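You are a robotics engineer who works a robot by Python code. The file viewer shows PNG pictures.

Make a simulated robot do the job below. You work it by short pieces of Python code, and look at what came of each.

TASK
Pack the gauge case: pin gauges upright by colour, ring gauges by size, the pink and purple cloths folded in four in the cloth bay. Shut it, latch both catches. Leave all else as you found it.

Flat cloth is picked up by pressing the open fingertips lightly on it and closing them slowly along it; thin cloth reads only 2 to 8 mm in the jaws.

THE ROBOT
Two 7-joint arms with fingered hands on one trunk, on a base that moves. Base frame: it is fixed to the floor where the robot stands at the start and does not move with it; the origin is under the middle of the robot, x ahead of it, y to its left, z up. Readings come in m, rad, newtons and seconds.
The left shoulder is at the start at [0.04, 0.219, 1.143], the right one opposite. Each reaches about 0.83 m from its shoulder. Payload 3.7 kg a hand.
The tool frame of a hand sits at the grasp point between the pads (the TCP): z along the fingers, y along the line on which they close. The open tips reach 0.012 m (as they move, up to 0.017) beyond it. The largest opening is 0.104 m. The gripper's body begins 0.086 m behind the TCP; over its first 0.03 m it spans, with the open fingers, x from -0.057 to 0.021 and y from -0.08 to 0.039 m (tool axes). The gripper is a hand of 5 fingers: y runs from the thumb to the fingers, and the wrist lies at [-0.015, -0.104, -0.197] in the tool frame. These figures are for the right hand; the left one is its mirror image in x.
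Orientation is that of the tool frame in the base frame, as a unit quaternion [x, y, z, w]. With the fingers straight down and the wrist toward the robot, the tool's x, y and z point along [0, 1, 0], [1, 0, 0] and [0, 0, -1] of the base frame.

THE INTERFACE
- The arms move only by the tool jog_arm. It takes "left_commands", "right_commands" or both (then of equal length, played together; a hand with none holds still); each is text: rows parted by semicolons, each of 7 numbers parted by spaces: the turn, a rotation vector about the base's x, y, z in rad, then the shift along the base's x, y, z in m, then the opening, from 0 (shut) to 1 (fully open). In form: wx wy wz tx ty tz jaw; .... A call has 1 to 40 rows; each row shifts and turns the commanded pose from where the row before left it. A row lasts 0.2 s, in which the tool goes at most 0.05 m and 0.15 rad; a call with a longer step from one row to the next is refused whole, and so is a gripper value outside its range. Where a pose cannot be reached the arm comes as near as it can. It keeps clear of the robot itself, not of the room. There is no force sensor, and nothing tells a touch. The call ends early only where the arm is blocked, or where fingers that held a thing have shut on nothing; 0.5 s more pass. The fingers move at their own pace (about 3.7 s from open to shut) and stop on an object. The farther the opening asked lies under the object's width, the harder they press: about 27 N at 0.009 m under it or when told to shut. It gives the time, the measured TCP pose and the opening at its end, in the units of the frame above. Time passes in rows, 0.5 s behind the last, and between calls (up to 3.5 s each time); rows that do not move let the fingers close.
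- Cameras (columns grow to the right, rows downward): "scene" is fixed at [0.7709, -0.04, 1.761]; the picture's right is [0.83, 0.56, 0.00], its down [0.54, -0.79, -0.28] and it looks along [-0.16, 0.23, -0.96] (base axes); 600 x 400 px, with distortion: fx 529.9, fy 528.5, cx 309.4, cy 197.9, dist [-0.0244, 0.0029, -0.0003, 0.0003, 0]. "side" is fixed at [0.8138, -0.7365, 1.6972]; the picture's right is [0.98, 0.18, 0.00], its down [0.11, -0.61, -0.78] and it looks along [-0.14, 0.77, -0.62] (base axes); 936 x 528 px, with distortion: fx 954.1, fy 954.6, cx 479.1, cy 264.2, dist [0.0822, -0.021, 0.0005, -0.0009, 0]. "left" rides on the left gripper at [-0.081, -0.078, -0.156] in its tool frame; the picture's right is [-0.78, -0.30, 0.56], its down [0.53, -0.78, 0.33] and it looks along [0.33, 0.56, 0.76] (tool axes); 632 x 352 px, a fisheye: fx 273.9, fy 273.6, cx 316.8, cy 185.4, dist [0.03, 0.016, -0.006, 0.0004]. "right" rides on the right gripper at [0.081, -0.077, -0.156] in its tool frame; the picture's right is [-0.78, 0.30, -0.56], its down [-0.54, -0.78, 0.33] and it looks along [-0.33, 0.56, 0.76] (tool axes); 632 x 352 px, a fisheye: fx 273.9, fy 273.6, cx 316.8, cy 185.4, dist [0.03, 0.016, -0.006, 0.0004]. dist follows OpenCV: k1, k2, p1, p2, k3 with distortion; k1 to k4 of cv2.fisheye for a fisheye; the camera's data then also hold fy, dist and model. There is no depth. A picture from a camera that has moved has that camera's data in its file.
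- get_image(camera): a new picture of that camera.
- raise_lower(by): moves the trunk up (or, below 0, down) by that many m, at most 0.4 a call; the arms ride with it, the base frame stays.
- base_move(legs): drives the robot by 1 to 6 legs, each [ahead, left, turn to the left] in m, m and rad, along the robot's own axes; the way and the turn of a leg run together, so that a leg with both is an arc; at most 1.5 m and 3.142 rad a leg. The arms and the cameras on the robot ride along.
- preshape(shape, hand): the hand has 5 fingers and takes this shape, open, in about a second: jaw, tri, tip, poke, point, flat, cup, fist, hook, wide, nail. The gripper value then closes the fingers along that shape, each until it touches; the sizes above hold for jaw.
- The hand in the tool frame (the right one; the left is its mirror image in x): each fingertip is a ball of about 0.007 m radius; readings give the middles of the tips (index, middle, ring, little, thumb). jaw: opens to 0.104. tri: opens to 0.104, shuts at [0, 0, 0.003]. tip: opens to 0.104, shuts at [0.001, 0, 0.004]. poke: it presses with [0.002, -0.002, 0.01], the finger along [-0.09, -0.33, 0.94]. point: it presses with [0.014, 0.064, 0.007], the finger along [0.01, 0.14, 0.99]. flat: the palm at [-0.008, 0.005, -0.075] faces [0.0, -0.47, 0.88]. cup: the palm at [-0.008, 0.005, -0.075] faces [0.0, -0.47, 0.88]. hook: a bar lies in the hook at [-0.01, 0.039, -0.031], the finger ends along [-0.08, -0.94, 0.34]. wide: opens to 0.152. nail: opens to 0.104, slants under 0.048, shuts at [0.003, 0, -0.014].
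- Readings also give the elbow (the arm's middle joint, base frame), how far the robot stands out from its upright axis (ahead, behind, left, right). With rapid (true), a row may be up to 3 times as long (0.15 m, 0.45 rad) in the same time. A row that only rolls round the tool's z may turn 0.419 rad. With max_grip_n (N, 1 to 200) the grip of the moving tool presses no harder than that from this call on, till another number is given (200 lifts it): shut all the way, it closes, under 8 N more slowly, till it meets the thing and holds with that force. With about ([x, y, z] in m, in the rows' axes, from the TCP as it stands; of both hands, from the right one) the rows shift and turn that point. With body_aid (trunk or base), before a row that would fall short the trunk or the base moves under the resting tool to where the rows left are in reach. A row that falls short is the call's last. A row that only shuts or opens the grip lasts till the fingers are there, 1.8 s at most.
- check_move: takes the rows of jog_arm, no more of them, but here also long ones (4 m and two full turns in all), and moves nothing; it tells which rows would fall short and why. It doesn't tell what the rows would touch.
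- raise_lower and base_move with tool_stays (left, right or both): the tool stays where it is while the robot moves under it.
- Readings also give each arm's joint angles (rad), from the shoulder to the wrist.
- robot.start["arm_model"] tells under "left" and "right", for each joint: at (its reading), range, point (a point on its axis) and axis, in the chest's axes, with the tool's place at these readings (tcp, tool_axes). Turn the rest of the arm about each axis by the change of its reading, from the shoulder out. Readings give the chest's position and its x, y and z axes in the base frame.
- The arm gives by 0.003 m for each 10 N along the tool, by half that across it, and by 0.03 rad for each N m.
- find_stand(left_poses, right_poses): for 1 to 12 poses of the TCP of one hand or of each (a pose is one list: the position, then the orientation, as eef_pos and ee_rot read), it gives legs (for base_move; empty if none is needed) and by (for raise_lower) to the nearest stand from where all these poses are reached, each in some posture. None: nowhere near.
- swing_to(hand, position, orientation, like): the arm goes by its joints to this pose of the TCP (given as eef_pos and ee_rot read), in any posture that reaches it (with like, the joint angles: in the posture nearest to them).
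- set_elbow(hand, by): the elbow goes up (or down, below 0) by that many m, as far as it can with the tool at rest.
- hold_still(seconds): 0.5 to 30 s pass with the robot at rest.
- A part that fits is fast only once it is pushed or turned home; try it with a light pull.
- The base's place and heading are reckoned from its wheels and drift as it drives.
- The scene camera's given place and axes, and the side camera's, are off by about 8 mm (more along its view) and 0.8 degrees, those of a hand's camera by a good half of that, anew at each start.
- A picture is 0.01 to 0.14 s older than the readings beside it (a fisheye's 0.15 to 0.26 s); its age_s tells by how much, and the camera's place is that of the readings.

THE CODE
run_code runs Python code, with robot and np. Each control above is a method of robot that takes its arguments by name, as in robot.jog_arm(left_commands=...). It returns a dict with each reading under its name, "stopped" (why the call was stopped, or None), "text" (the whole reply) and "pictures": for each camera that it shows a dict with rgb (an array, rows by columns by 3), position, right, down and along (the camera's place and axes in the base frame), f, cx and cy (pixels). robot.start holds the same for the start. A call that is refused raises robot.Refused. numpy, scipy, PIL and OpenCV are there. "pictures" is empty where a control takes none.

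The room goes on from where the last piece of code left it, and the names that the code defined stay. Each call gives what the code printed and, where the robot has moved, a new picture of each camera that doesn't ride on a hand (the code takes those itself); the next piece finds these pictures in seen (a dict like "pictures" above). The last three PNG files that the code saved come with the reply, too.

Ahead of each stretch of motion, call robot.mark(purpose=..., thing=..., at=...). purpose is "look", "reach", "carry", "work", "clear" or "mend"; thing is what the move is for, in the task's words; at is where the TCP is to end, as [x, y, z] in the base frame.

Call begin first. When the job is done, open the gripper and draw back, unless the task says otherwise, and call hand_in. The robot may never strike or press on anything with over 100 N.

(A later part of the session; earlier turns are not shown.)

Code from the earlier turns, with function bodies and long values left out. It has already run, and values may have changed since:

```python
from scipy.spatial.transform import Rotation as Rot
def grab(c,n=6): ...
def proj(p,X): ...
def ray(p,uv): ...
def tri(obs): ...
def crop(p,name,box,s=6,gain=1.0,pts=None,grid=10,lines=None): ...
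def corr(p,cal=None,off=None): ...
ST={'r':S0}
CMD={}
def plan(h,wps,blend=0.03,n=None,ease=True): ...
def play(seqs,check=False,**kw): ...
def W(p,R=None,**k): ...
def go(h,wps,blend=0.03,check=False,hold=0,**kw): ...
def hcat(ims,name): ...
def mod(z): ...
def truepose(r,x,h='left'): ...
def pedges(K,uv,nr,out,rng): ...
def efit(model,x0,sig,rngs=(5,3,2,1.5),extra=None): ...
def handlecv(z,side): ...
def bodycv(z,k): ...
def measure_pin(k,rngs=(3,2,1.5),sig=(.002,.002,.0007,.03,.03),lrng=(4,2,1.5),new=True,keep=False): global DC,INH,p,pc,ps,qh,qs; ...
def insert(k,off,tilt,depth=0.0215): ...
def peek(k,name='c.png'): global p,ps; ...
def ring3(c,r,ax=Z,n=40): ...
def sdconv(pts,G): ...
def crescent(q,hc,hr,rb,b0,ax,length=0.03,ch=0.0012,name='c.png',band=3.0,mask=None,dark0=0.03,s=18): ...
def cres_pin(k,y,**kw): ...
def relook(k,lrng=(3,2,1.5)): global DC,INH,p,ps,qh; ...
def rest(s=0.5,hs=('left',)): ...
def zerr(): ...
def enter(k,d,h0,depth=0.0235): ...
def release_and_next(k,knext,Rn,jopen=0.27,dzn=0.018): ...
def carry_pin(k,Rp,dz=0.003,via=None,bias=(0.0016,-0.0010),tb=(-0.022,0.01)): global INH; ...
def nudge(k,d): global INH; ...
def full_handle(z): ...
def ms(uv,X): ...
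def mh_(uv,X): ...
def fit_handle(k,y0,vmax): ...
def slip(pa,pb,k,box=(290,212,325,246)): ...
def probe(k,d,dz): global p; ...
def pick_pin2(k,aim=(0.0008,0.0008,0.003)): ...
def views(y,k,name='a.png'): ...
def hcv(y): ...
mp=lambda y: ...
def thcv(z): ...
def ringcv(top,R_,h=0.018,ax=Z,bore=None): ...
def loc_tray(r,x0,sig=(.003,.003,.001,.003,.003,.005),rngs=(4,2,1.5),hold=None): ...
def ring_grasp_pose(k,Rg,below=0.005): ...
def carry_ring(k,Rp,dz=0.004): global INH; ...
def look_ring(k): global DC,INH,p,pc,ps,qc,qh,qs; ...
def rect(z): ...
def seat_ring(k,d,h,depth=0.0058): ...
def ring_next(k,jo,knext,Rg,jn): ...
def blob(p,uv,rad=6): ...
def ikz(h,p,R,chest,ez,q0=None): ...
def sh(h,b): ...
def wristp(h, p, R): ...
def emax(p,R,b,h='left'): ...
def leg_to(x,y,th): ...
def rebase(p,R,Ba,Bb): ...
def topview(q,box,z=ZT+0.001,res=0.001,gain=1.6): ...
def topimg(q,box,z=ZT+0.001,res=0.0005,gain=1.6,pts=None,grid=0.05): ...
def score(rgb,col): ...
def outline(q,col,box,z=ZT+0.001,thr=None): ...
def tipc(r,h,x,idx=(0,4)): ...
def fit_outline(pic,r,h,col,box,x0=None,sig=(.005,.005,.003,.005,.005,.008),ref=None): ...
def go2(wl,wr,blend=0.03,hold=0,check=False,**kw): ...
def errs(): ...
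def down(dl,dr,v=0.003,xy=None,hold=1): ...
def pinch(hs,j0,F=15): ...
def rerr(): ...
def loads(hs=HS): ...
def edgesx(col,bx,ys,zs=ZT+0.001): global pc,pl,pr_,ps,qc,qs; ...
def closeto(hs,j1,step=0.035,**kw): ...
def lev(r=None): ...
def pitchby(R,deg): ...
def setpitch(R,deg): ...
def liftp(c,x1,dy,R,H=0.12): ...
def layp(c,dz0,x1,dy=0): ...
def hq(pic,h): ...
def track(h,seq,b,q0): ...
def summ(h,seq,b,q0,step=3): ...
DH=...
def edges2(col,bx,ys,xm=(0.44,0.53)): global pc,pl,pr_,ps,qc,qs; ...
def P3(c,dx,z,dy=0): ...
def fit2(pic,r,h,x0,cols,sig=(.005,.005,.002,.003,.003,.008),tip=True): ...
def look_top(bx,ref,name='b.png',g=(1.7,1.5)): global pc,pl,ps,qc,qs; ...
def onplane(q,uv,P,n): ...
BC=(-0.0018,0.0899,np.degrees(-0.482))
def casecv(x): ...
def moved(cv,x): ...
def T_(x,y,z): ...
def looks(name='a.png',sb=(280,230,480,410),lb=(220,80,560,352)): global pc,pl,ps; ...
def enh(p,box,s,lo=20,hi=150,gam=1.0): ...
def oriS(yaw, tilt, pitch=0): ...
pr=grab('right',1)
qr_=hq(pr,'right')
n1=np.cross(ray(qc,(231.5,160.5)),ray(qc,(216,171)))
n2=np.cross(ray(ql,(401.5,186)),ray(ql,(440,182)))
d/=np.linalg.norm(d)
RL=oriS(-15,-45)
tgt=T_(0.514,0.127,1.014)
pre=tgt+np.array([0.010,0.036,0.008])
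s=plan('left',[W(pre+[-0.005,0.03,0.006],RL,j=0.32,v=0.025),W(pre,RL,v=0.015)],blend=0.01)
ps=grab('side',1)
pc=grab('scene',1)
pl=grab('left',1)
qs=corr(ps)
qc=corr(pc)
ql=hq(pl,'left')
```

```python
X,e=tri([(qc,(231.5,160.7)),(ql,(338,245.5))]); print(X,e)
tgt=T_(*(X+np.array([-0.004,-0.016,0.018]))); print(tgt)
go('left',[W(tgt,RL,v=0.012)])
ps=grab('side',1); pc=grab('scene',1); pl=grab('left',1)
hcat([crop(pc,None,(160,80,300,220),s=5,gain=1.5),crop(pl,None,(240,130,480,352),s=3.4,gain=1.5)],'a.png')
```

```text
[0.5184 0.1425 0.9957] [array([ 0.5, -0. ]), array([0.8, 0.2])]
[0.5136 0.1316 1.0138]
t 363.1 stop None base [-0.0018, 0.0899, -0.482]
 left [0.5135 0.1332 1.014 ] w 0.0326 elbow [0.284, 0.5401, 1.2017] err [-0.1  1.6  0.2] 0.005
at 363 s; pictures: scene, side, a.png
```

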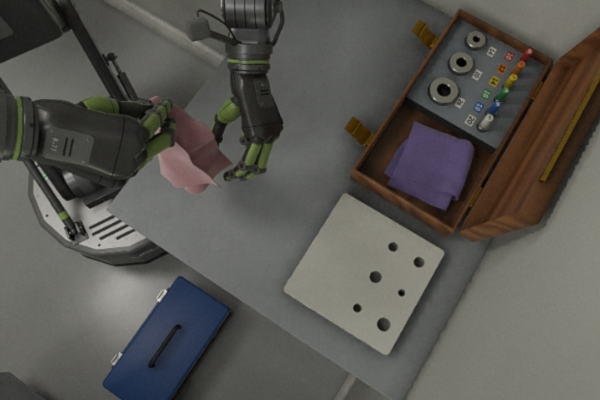

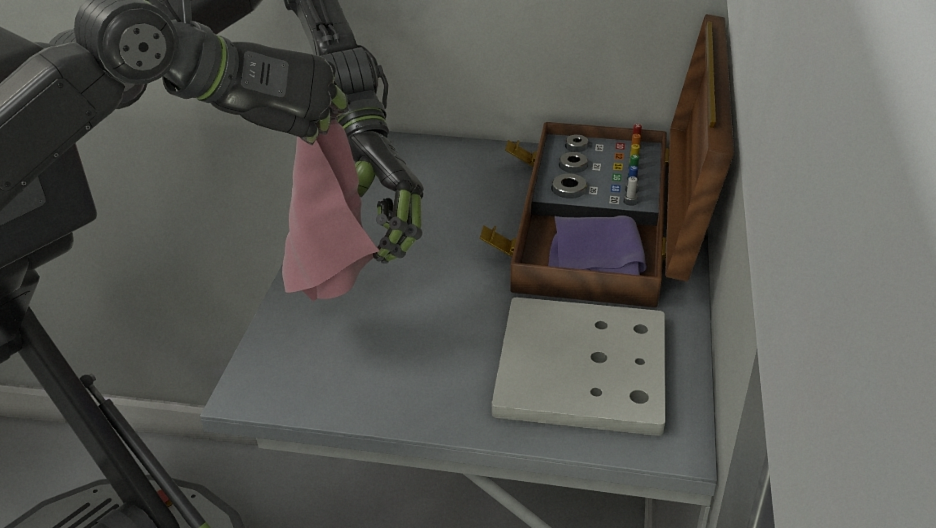

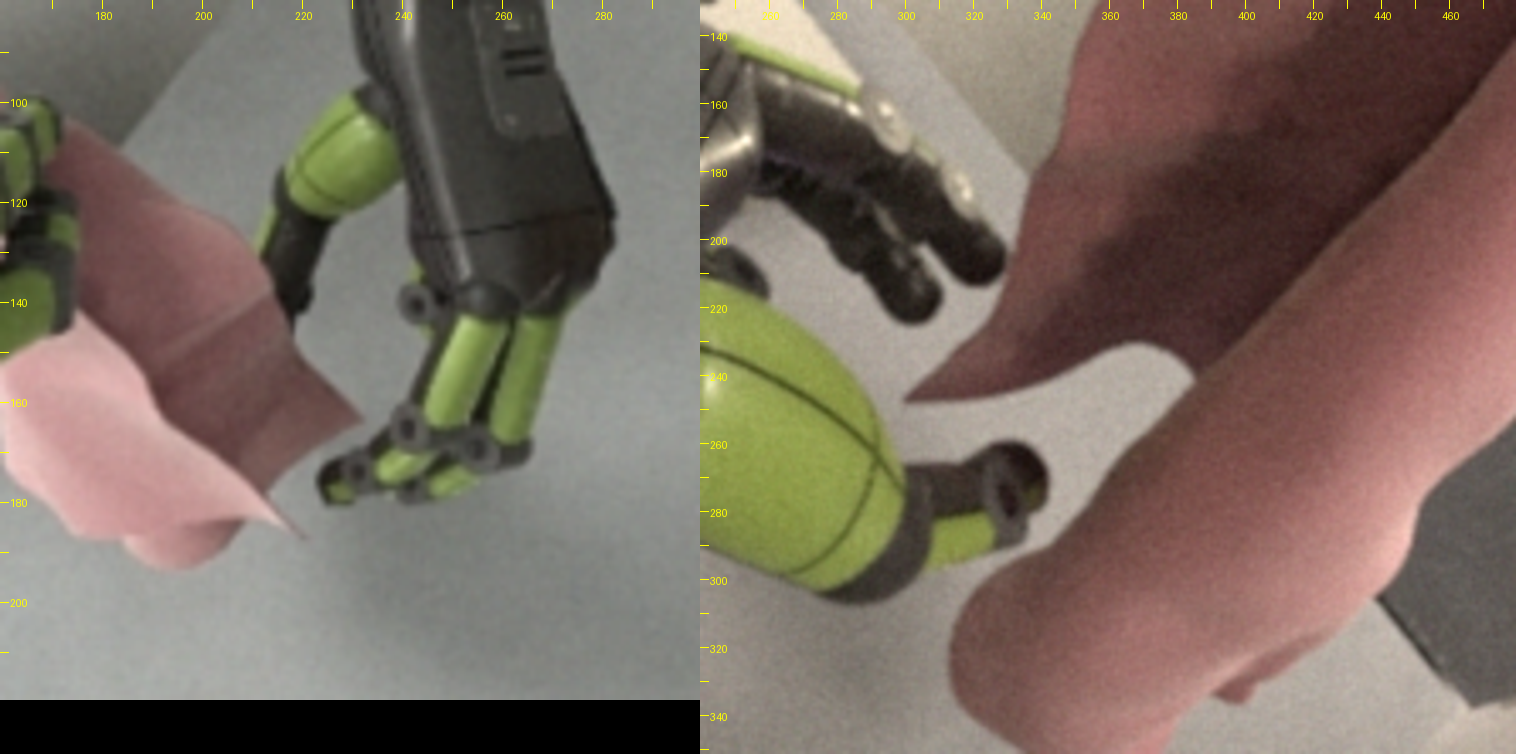

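```python
p0,R0=CMD['left']
play({'left':[(p0+[0.0,-0.003,0],R0,0.0)]*5},max_grip_n=15)
print(ST['r']['left_fingertips'])
pL,RL0=CMD['left']; pR,RR0=CMD['right']
mid0=(pL+pR)/2; mid1=np.array([0.565,0.178,1.125]); v0=(pL-pR); L0=np.linalg.norm(v0); u0=v0/L0; u1=np.array([0,1.,0]); print(L0)
from scipy.spatial.transform import Slerp
ax=np.cross(u0,u1); ang=np.arcsin(np.linalg.norm(ax)); ax/=np.linalg.norm(ax)
N=16; w_=np.ones(N); w_[0]=w_[-1]=0.5; fs=np.cumsum(w_)/w_.sum()
SL=Slerp([0,1],Rot.from_matrix([RL0,oriS(-3,-8)])); SR=Slerp([0,1],Rot.from_matrix([RR0,oriS(5,8)]))
sl=[];sr=[]
for f in fs:
    u=Rot.from_rotvec(ax*ang*f).apply(u0); m=mid0+f*(mid1-mid0)+np.array([0,0,0.02*np.sin(np.pi*f)]); L=L0-0.012*np.sin(np.pi*f)
    sl.append((m+u*L/2,SL(f).as_matrix(),0.0)); sr.append((m-u*L/2,SR(f).as_matrix(),0.0))
summ('left',sl,BC,np.array(ST['r']['left_joint angles']),step=4); summ('right',sr,BC,np.array(ST['r']['right_joint angles']),step=4)
play({'left':sl,'right':sr},check=True)
ps=grab('side',1); pc=grab('scene',1); pl=grab('left',1)
hcat([crop(pc,None,(160,80,300,220),s=5,gain=1.5),crop(pl,None,(240,130,480,352),s=3.4,gain=1.5)],'a.png')
```

```text
t 364.6 stop None base [-0.0018, 0.0899, -0.482]
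 left [0.5133 0.1298 1.0139] w 0.0000 elbow [0.2861, 0.5391, 1.2019] err [-0.3  1.2  0.1] 0.005
[[-0.0091, 0.0014, 0.0041], [0.0096, 0.0052, 0.005], [0.025, -0.0074, -0.0546], [0.0367, -0.0084, -0.062], [-0.0001, -0.0092, 0.004]]
0.20463086367935737
   left [0.516 0.135 1.018] [ 0.24  1.74 -0.33  2.17  1.62 -0.46  1.07] e 0.0000 elb [0.284 0.541 1.194] 0.322 0.546
   left [0.53  0.186 1.052] [ 0.36  1.9  -0.34  2.12  1.79 -0.61  0.94] e 0.0000 elb [0.258 0.541 1.241] 0.334 0.552
   left [0.544 0.229 1.084] [ 0.36  2.01 -0.26  2.05  1.84 -0.77  0.88] e 0.0000 elb [0.242 0.535 1.273] 0.352 0.55
   left [0.557 0.264 1.11 ] [ 0.3   2.12 -0.17  1.98  1.85 -0.88  0.84] e 0.0000 elb [0.233 0.521 1.305] 0.369 0.544
   left [0.565 0.28  1.125] [ 0.24  2.19 -0.12  1.94  1.84 -0.93  0.84] e 0.0000 elb [0.231 0.507 1.326] 0.379 0.537
   right [0.492 0.097 1.216] [ 1.81 -0.04 -1.16  1.24 -1.54  1.11 -2.09] e 0.0000 elb [ 0.214 -0.238  1.225] 0.519 0.076
   right [0.511 0.081 1.215] [ 1.88 -0.1  -1.18  1.08 -1.53  1.2  -2.25] e 0.0000 elb [ 0.216 -0.215  1.245] 0.544 0.058
   right [0.531 0.072 1.196] [ 1.91 -0.18 -1.24  0.94 -1.56  1.24 -2.37] e 0.0000 elb [ 0.22  -0.189  1.253] 0.562 0.048
   right [0.552 0.071 1.157] [ 1.91 -0.28 -1.32  0.83 -1.62  1.24 -2.46] e 0.0000 elb [ 0.227 -0.16   1.247] 0.574 0.046
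   right [0.565 0.076 1.125] [ 1.9  -0.35 -1.41  0.75 -1.65  1.22 -2.5 ] e 0.0000 elb [ 0.232 -0.136  1.241] 0.582 0.047
check: every row is in reach
left fingertips at the last pose, as now bent (base frame): [[0.564, 0.272, 1.123], [0.567, 0.287, 1.119], [0.558, 0.315, 1.182], [0.559, 0.327, 1.187], [0.556, 0.281, 1.121]]
right fingertips at the last pose, as now bent (base frame): [[0.563, 0.086, 1.124], [0.567, 0.068, 1.119], [0.563, 0.04, 1.187], [0.562, 0.028, 1.19], [0.558, 0.075, 1.122]]
at 366 s; pictures: scene, side, a.png
```

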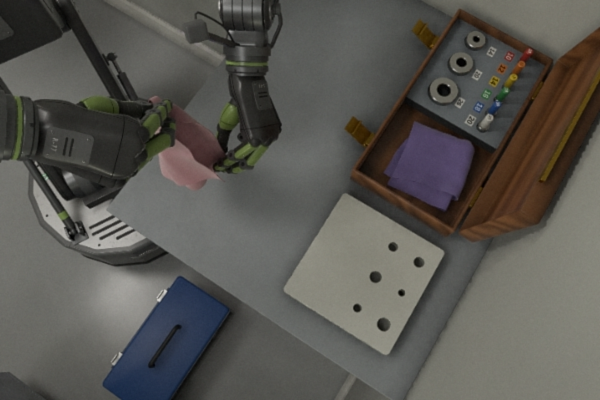

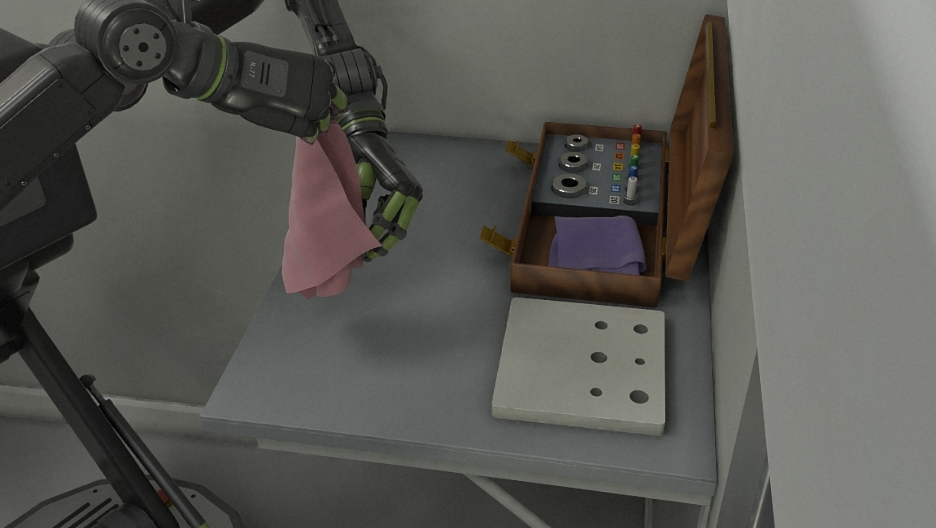

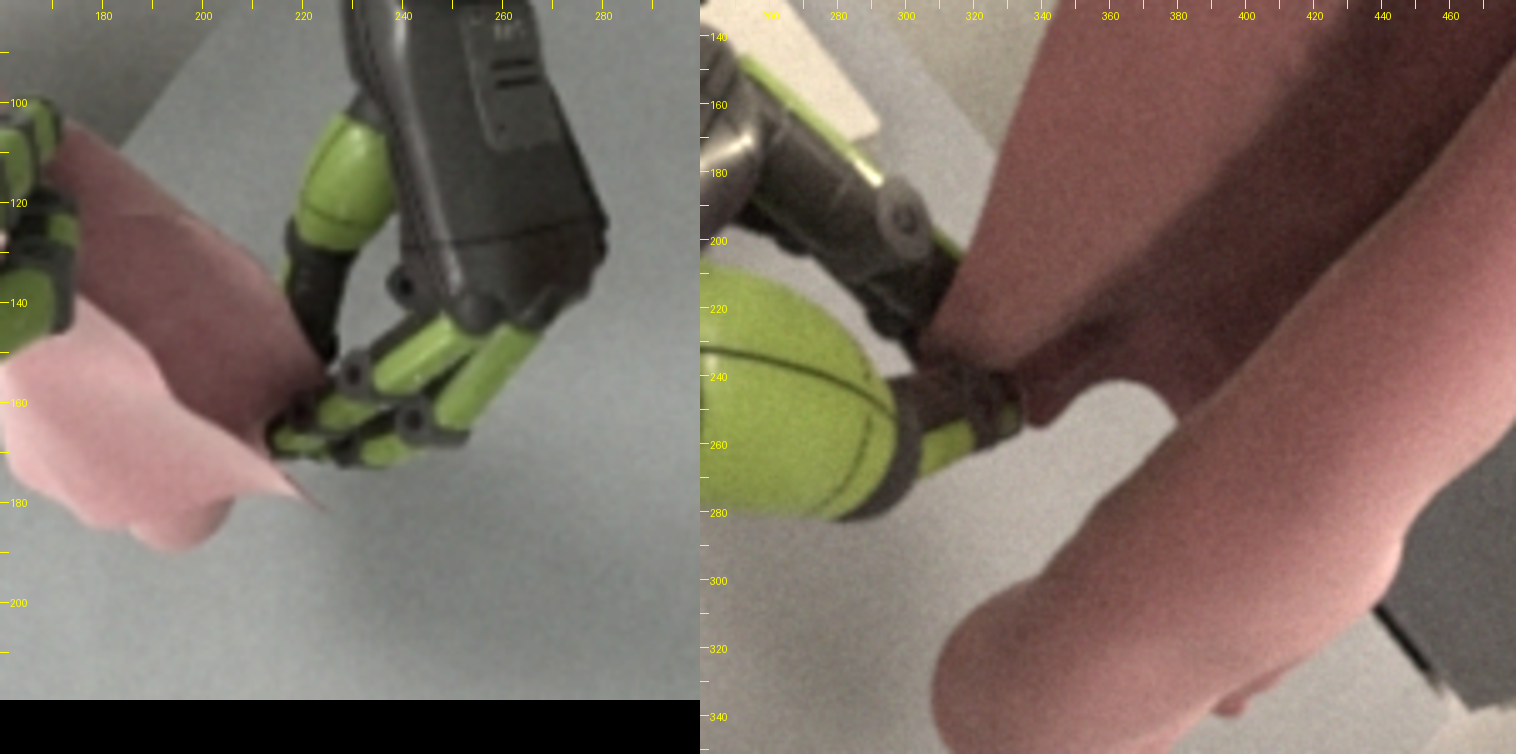

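```python
mid1=np.array([0.535,0.175,1.125])
sl=[];sr=[]
for f in fs:
    u=Rot.from_rotvec(ax*ang*f).apply(u0); m=mid0+f*(mid1-mid0)+np.array([0,0,0.02*np.sin(np.pi*f)]); L=L0-0.012*np.sin(np.pi*f)-0.002*f
    sl.append((m+u*L/2,SL(f).as_matrix(),0.0)); sr.append((m-u*L/2,SR(f).as_matrix(),0.0))
robot.mark(purpose='work',thing='pink cloth',at=sl[-1][0].tolist())
play({'left':sl+[sl[-1]]*2,'right':sr+[sr[-1]]*2}); print(ST['r']['left_joint angles'],ST['r']['right_joint angles'])
def look4(name='a.png',sb=(240,60,480,400),cb=(110,0,330,240)):
    global ps,pc,pl,pr,qs,qc,ql,qr_
    ps=grab('side',2); pc=grab('scene',2); pl=grab('left',2); pr=grab('right',2); qs=corr(ps); qc=corr(pc); ql=hq(pl,'left'); qr_=hq(pr,'right')
    hcat([crop(ps,None,sb,s=900/(sb[3]-sb[1]),gain=1.7),crop(pc,None,cb,s=900/(cb[3]-cb[1]),gain=1.5)],name)
    hcat([crop(pl,None,(200,80,600,352),s=2.3,gain=1.4,grid=20),crop(pr,None,(30,80,430,352),s=2.3,gain=1.4,grid=20)],'b.png')
look4()
```

```text
t 369.6 stop None base [-0.0018, 0.0899, -0.482]
 left [0.5346 0.2767 1.125 ] w 0.0000 elbow [0.2009, 0.5049, 1.343] err [-0.4  0.4  0. ] 0.006
 right [0.5351 0.0731 1.125 ] w 0.0000 elbow [0.2181, -0.178, 1.279] err [ 0.1 -0.6  0. ] 0.004
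[0.37, 2.279, -0.22, 2.077, 1.866, -0.887, 0.878] [2.019, -0.206, -1.595, 1.066, -1.489, 1.117, -2.302]
at 371 s; pictures: scene, side, a.png, b.png
```

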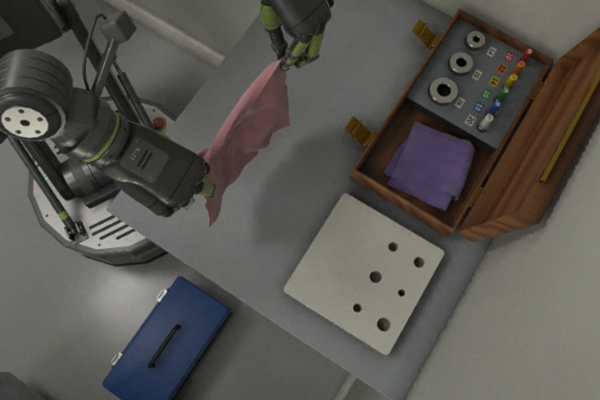

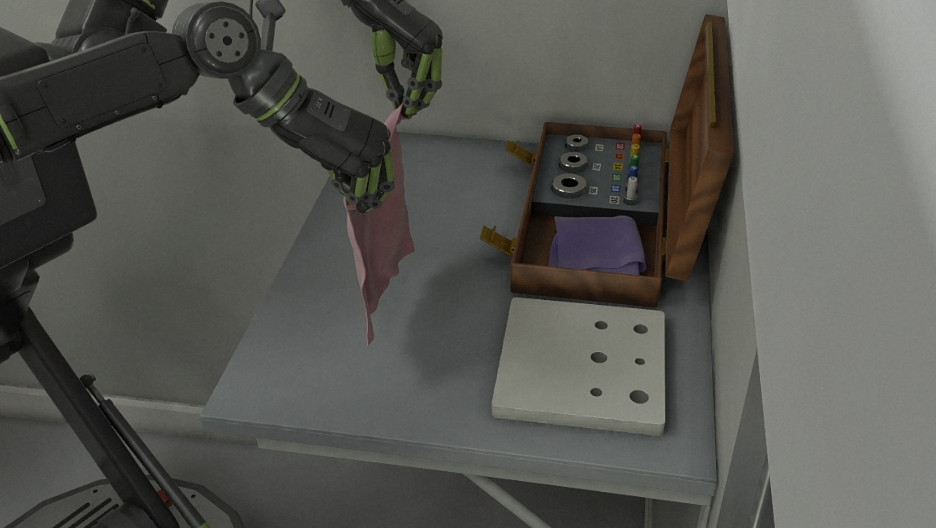

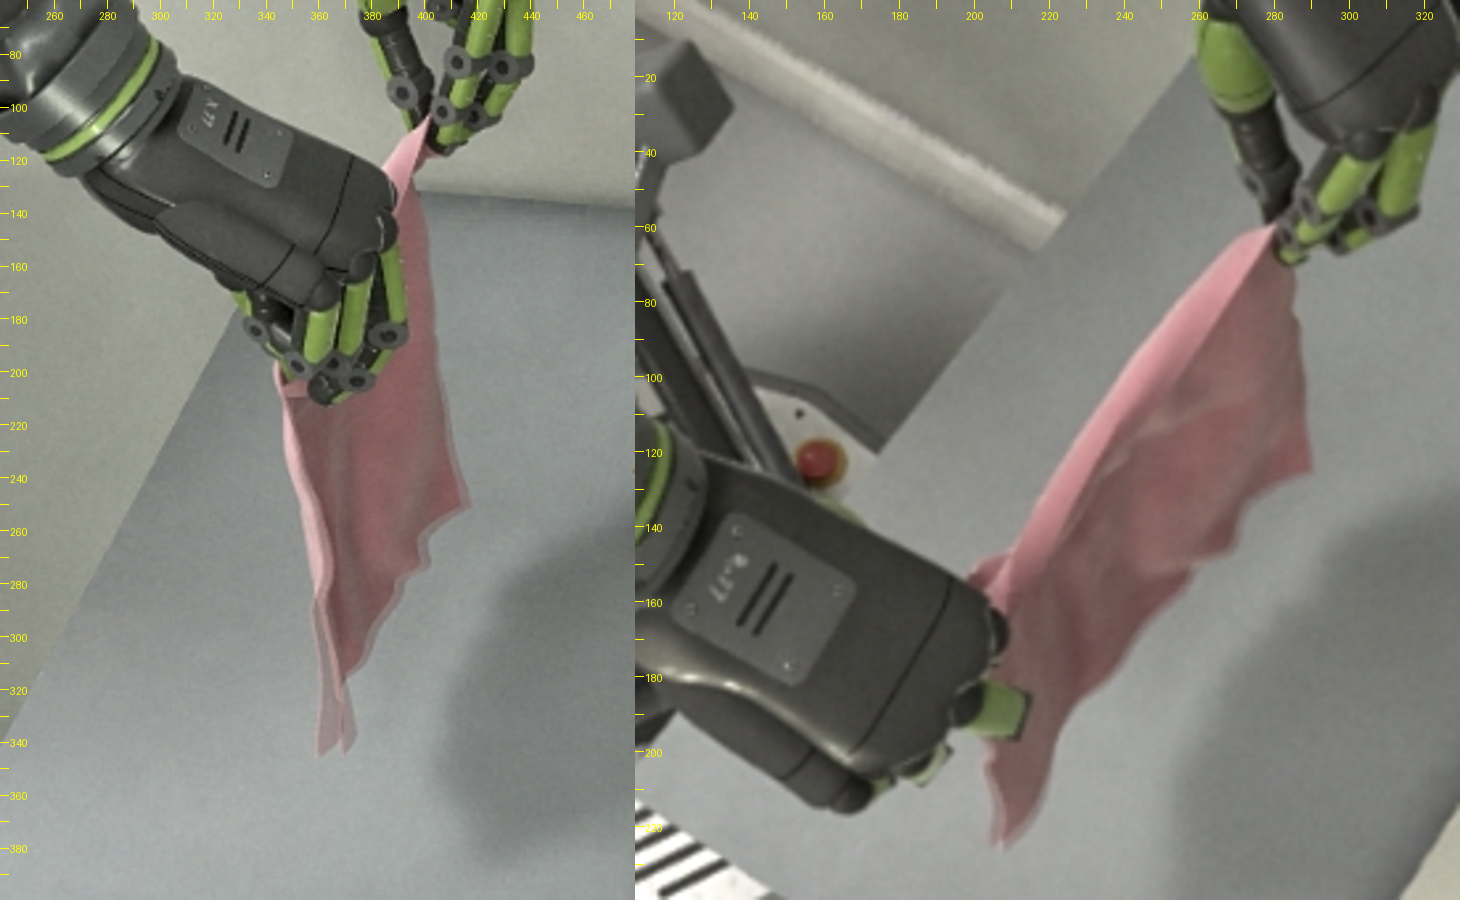

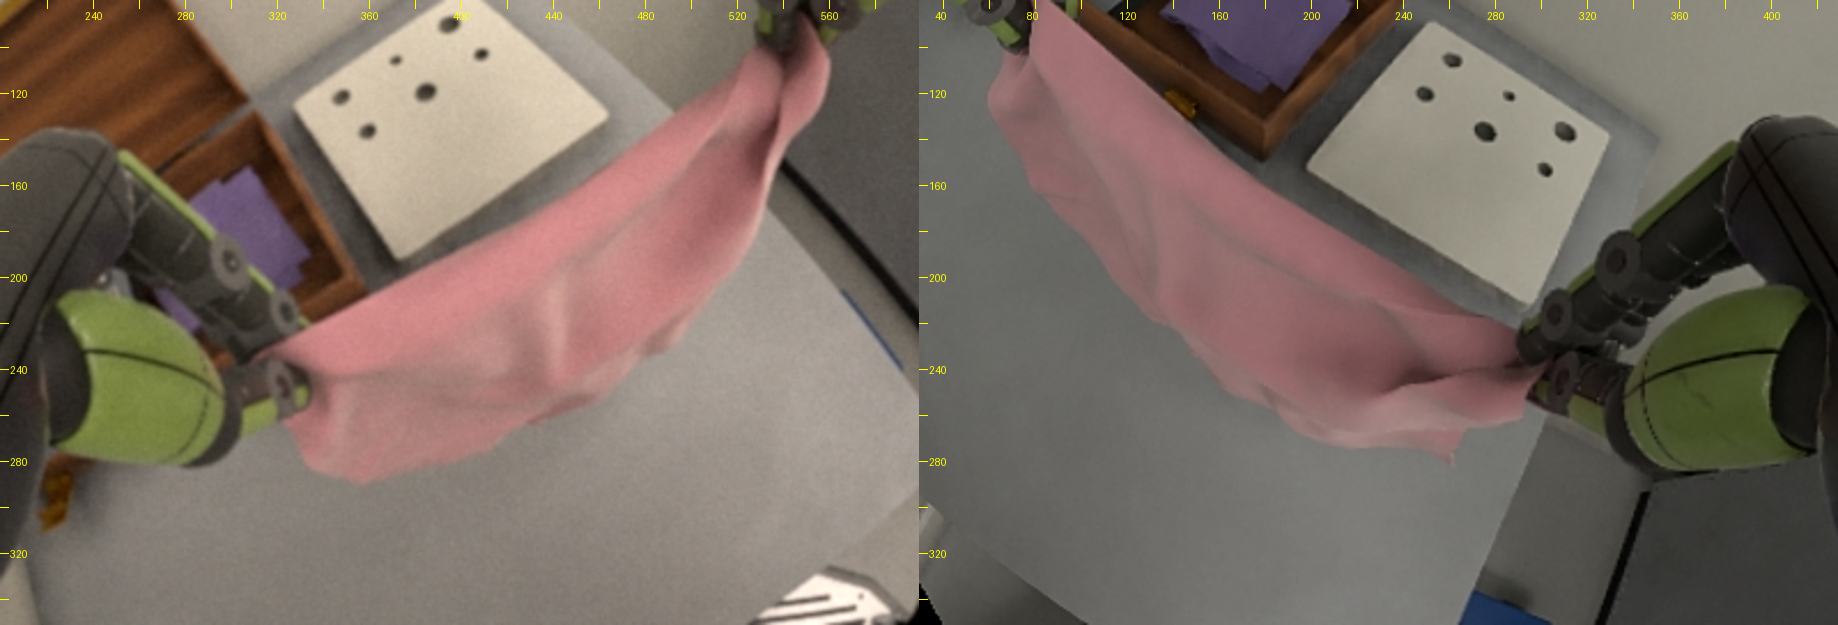

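```python
ps=grab('side',1); pc=grab('scene',1); qs=corr(ps); qc=corr(pc)
hcat([crop(ps,None,(330,220,440,360),s=5,gain=1.7),crop(pc,None,(180,100,310,240),s=5,gain=1.5)],'a.png')
th=np.radians(15); e_=np.array([np.sin(th),np.cos(th),0]); f_=np.array([np.cos(th),-np.sin(th),0]); c0=np.array([0.545,0.168,0]); HW=0.105
def pairw(s,z,pitch=0,hw=None,**k):
    hw=HW if hw is None else hw
    c=c0+s*f_+[0,0,z]
    return W(c+hw*e_,oriS(-19,-10,pitch),**k),W(c-hw*e_,oriS(-9,8,pitch),**k)
way=[pairw(0.0,1.105,0,v=0.012,w=0.06),pairw(-0.012,1.082,3,v=0.015),pairw(-0.07,1.025,6,v=0.02),pairw(-0.125,0.972,0,v=0.02)]
wl=[w[0] for w in way]; wr=[w[1] for w in way]
n=max(len(plan('left',wl,0.015)),len(plan('right',wr,0.015))); print(n)
summ('left',plan('left',wl,0.015,n=n),BC,np.array(ST['r']['left_joint angles']),step=4); summ('right',plan('right',wr,0.015,n=n),BC,np.array(ST['r']['right_joint angles']),step=4)
go2(wl,wr,blend=0.015,check=True)
```

```text
16
   left [0.539 0.276 1.123] [ 0.33  2.25 -0.2   2.03  1.88 -0.89  0.83] e 0.0000 elb [0.208 0.508 1.335] 0.357 0.545
   left [0.567 0.271 1.106] [ 0.25  2.07 -0.13  1.89  1.94 -0.91  0.5 ] e 0.0000 elb [0.246 0.523 1.292] 0.391 0.541
   left [0.536 0.279 1.057] [ 0.5   2.11 -0.51  2.11  1.81 -0.66  0.54] e 0.0000 elb [0.209 0.539 1.287] 0.337 0.566
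   left [0.484 0.293 1.005] [ 0.59  2.23 -0.81  2.31  1.66 -0.44  0.62] e 0.0000 elb [0.172 0.538 1.303] 0.284 0.581
   left [0.451 0.302 0.972] [ 0.58  2.27 -0.93  2.38  1.58 -0.38  0.66] e 0.0000 elb [0.165 0.535 1.31 ] 0.264 0.584
   right [0.533 0.073 1.123] [ 2.02 -0.23 -1.6   1.03 -1.49  1.13 -2.3 ] e 0.0000 elb [ 0.215 -0.169  1.275] 0.551 0.084
   right [0.518 0.068 1.104] [ 2.07 -0.21 -1.68  1.18 -1.57  1.15 -1.94] e 0.0000 elb [ 0.208 -0.172  1.288] 0.529 0.111
   right [0.479 0.077 1.054] [ 2.08 -0.15 -1.77  1.52 -1.77  1.07 -1.6 ] e 0.0000 elb [ 0.202 -0.191  1.292] 0.47 0.154
   right [0.429 0.09  1.004] [ 2.06 -0.15 -1.81  1.74 -1.9   1.09 -1.35] e 0.0000 elb [ 0.205 -0.191  1.285] 0.425 0.178
   right [0.397 0.099 0.972] [ 2.03 -0.17 -1.83  1.81 -1.91  1.1  -1.26] e 0.0000 elb [ 0.211 -0.188  1.275] 0.408 0.185
check: every row is in reach
left fingertips at the last pose, as now bent (base frame): [[0.449, 0.293, 0.97], [0.455, 0.307, 0.967], [0.458, 0.338, 1.032], [0.46, 0.351, 1.036], [0.442, 0.305, 0.968]]
right fingertips at the last pose, as now bent (base frame): [[0.399, 0.109, 0.97], [0.397, 0.091, 0.967], [0.387, 0.065, 1.034], [0.383, 0.053, 1.038], [0.39, 0.1, 0.97]]
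at 371 s; pictures: scene, side, a.png
```

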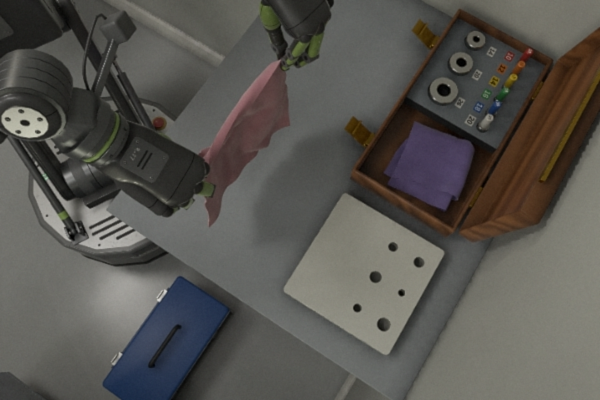

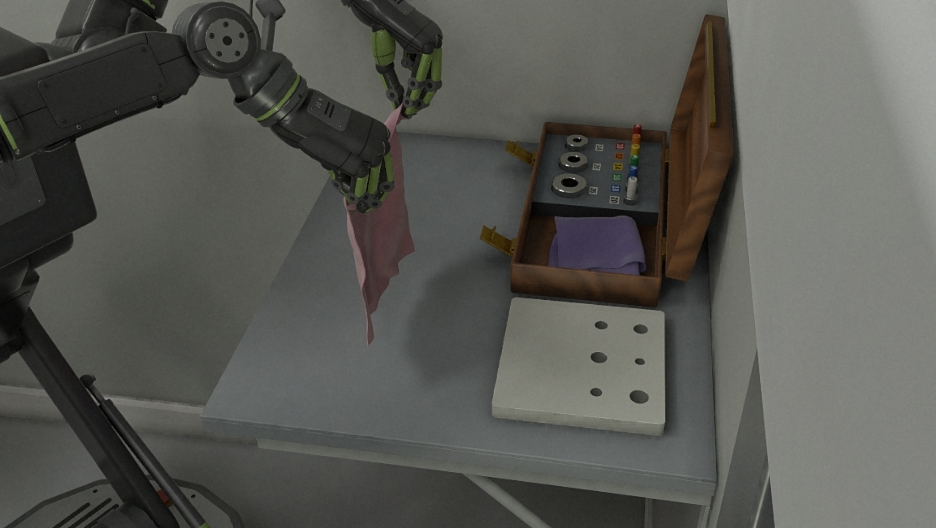

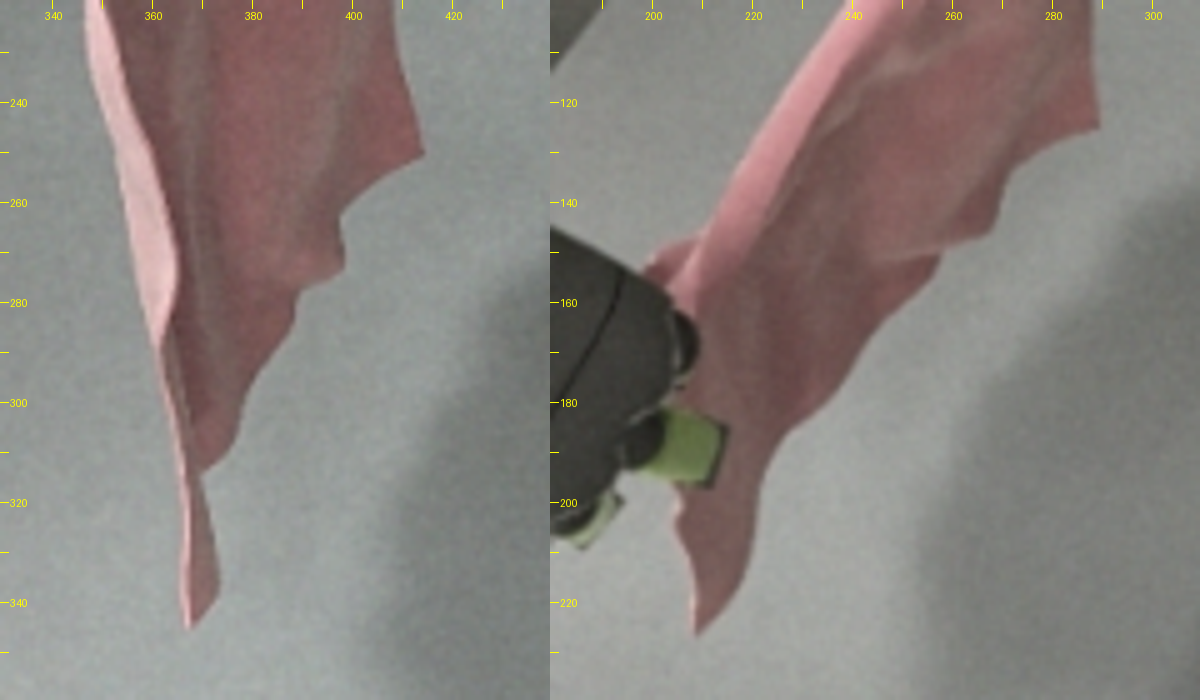

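```python
print(tri([(qs,(367,345.5)),(qc,(208.5,226.5))]),tri([(qs,(414,250)),(qc,(289.5,125))]))
robot.mark(purpose='work',thing='pink cloth',at=wl[-1]['p'].tolist())
go2(wl,wr,blend=0.015); print(ST['r']['left_joint angles'],ST['r']['right_joint angles'])
look4(sb=(240,120,480,420),cb=(110,20,340,260))
```

```text
(array([0.5332, 0.0457, 0.9353]), [array([0.2, 0.1]), array([-0.2, -0.1])]) (array([0.5324, 0.2734, 0.9041]), [array([0.1, 0. ]), array([-0.1, -0.1])])
t 374.8 stop None base [-0.0018, 0.0899, -0.482]
 left [0.4492 0.302  0.973 ] w 0.0000 elbow [0.1589, 0.5367, 1.3061] err [-2.2  0.2  1. ] 0.007
 right [0.3959 0.0997 0.973 ] w 0.0000 elbow [0.2349, -0.216, 1.198] err [-1.2  0.8  1. ] 0.008
[0.646, 2.274, -0.974, 2.414, 1.538, -0.401, 0.686] [1.74, -0.122, -1.625, 1.845, -2.1, 1.403, -1.363]
at 375 s; pictures: scene, side, a.png, b.png
```

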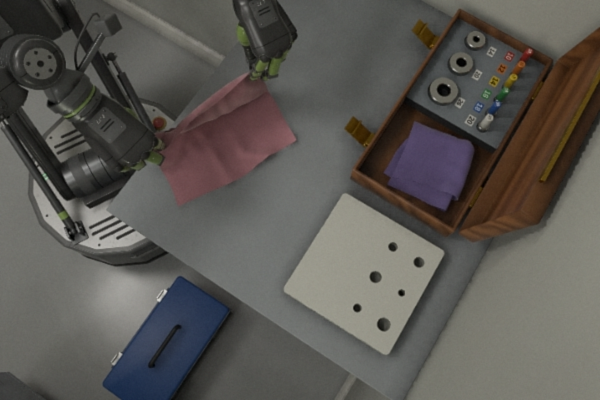

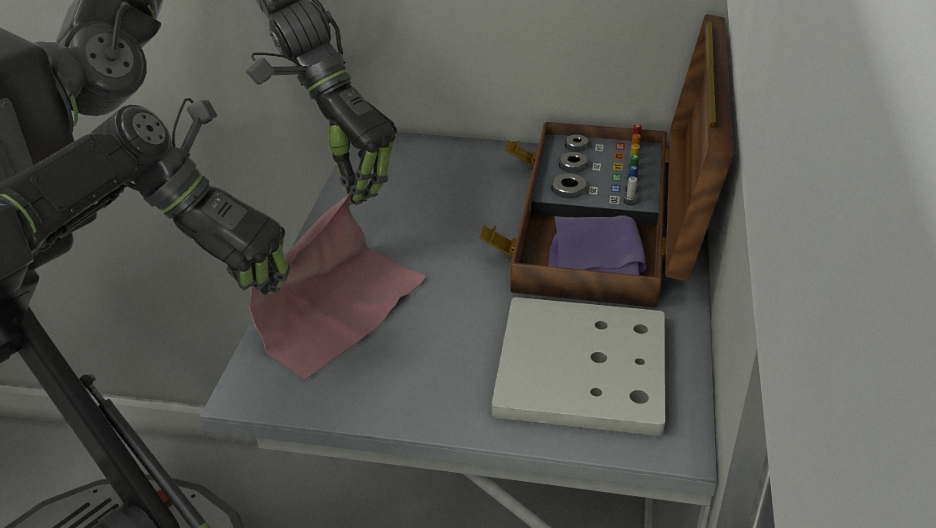

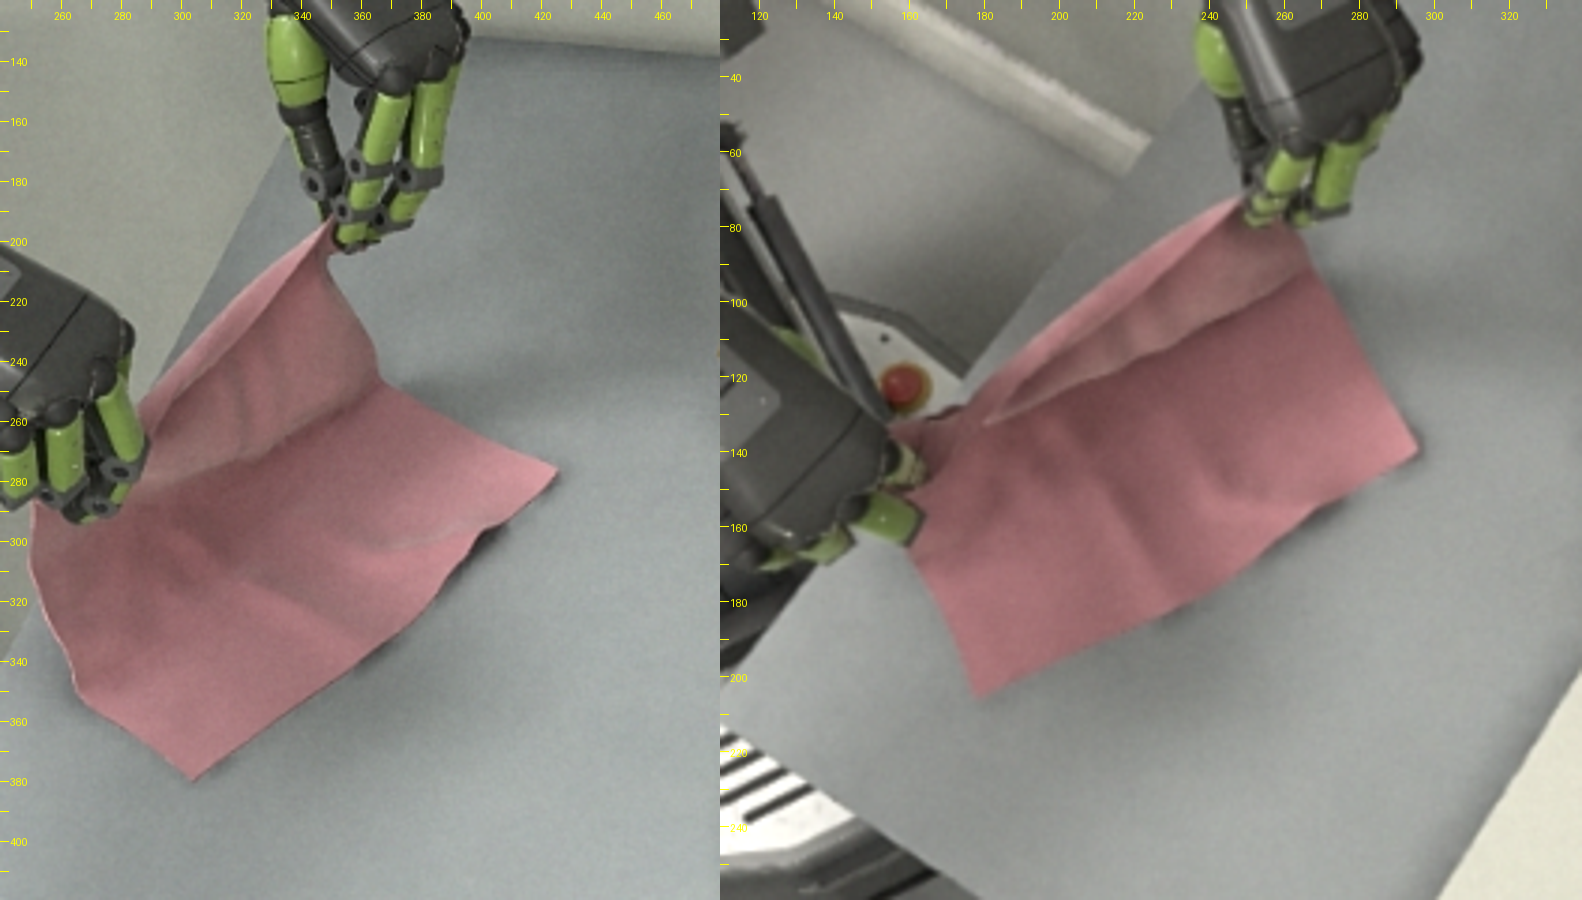

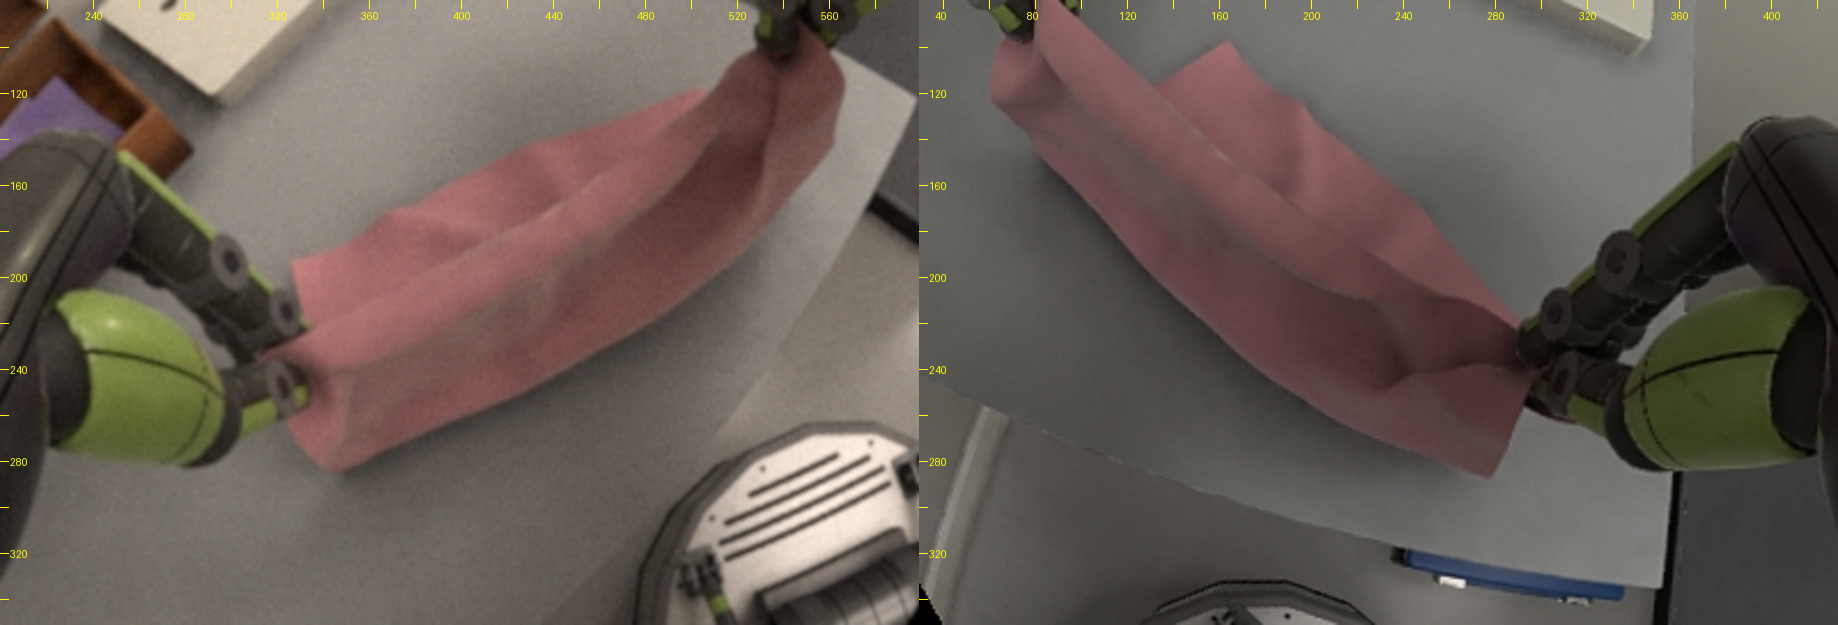

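```python
ps=grab('side',8); pc=grab('scene',8); pl=grab('left',8); pr=grab('right',8); qs=corr(ps); qc=corr(pc); ql=hq(pl,'left'); qr_=hq(pr,'right')
for name,obs in {'BL':[(qs,(425.5,276)),(qc,(296,139.5))],'BR':[(qs,(303,380)),(qc,(178,205.5))],'Lkink':[(qs,(367,247)),(qc,(268,91))],'Rkink':[(qs,(265,350)),(qr_,(277,287))]}.items():
    X,e=tri(obs); print(name,X.round(4),e)
hcat([enh(pl,(480,70,600,200),6,30,170),enh(pr,(200,190,340,300),7,20,130)],'a.png')
hcat([enh(ps,(225,250,325,390),6,20,140),enh(pr,(40,70,130,160),8,20,150)],'b.png')
print(ST['r']['right_fingertips'],ST['r']['left_fingertips'])
```

```text
BL [0.547  0.2714 0.8623] [array([0.1, 0. ]), array([-0.1, -0. ])]
BR [0.4435 0.0539 0.8563] [array([0.4, 0.1]), array([-0.3, -0.2])]
Lkink [0.4483 0.3236 0.8613] [array([0.2, 0. ]), array([-0.1, -0.1])]
Rkink [0.3825 0.0829 0.8696] [array([-2.1,  0.4]), array([-0.7, -2.5])]
[[0.0106, 0.0012, 0.0034], [-0.0065, 0.0019, 0.0058], [-0.0241, -0.0038, -0.0662], [-0.0366, -0.0055, -0.0708], [0.0002, -0.0071, 0.0033]] [[-0.0091, 0.0014, 0.0041], [0.0056, 0.0026, 0.0047], [0.0248, -0.004, -0.0643], [0.0357, -0.0057, -0.0709], [0.0007, -0.0081, 0.0032]]
at 375 s; pictures: a.png, b.png
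```

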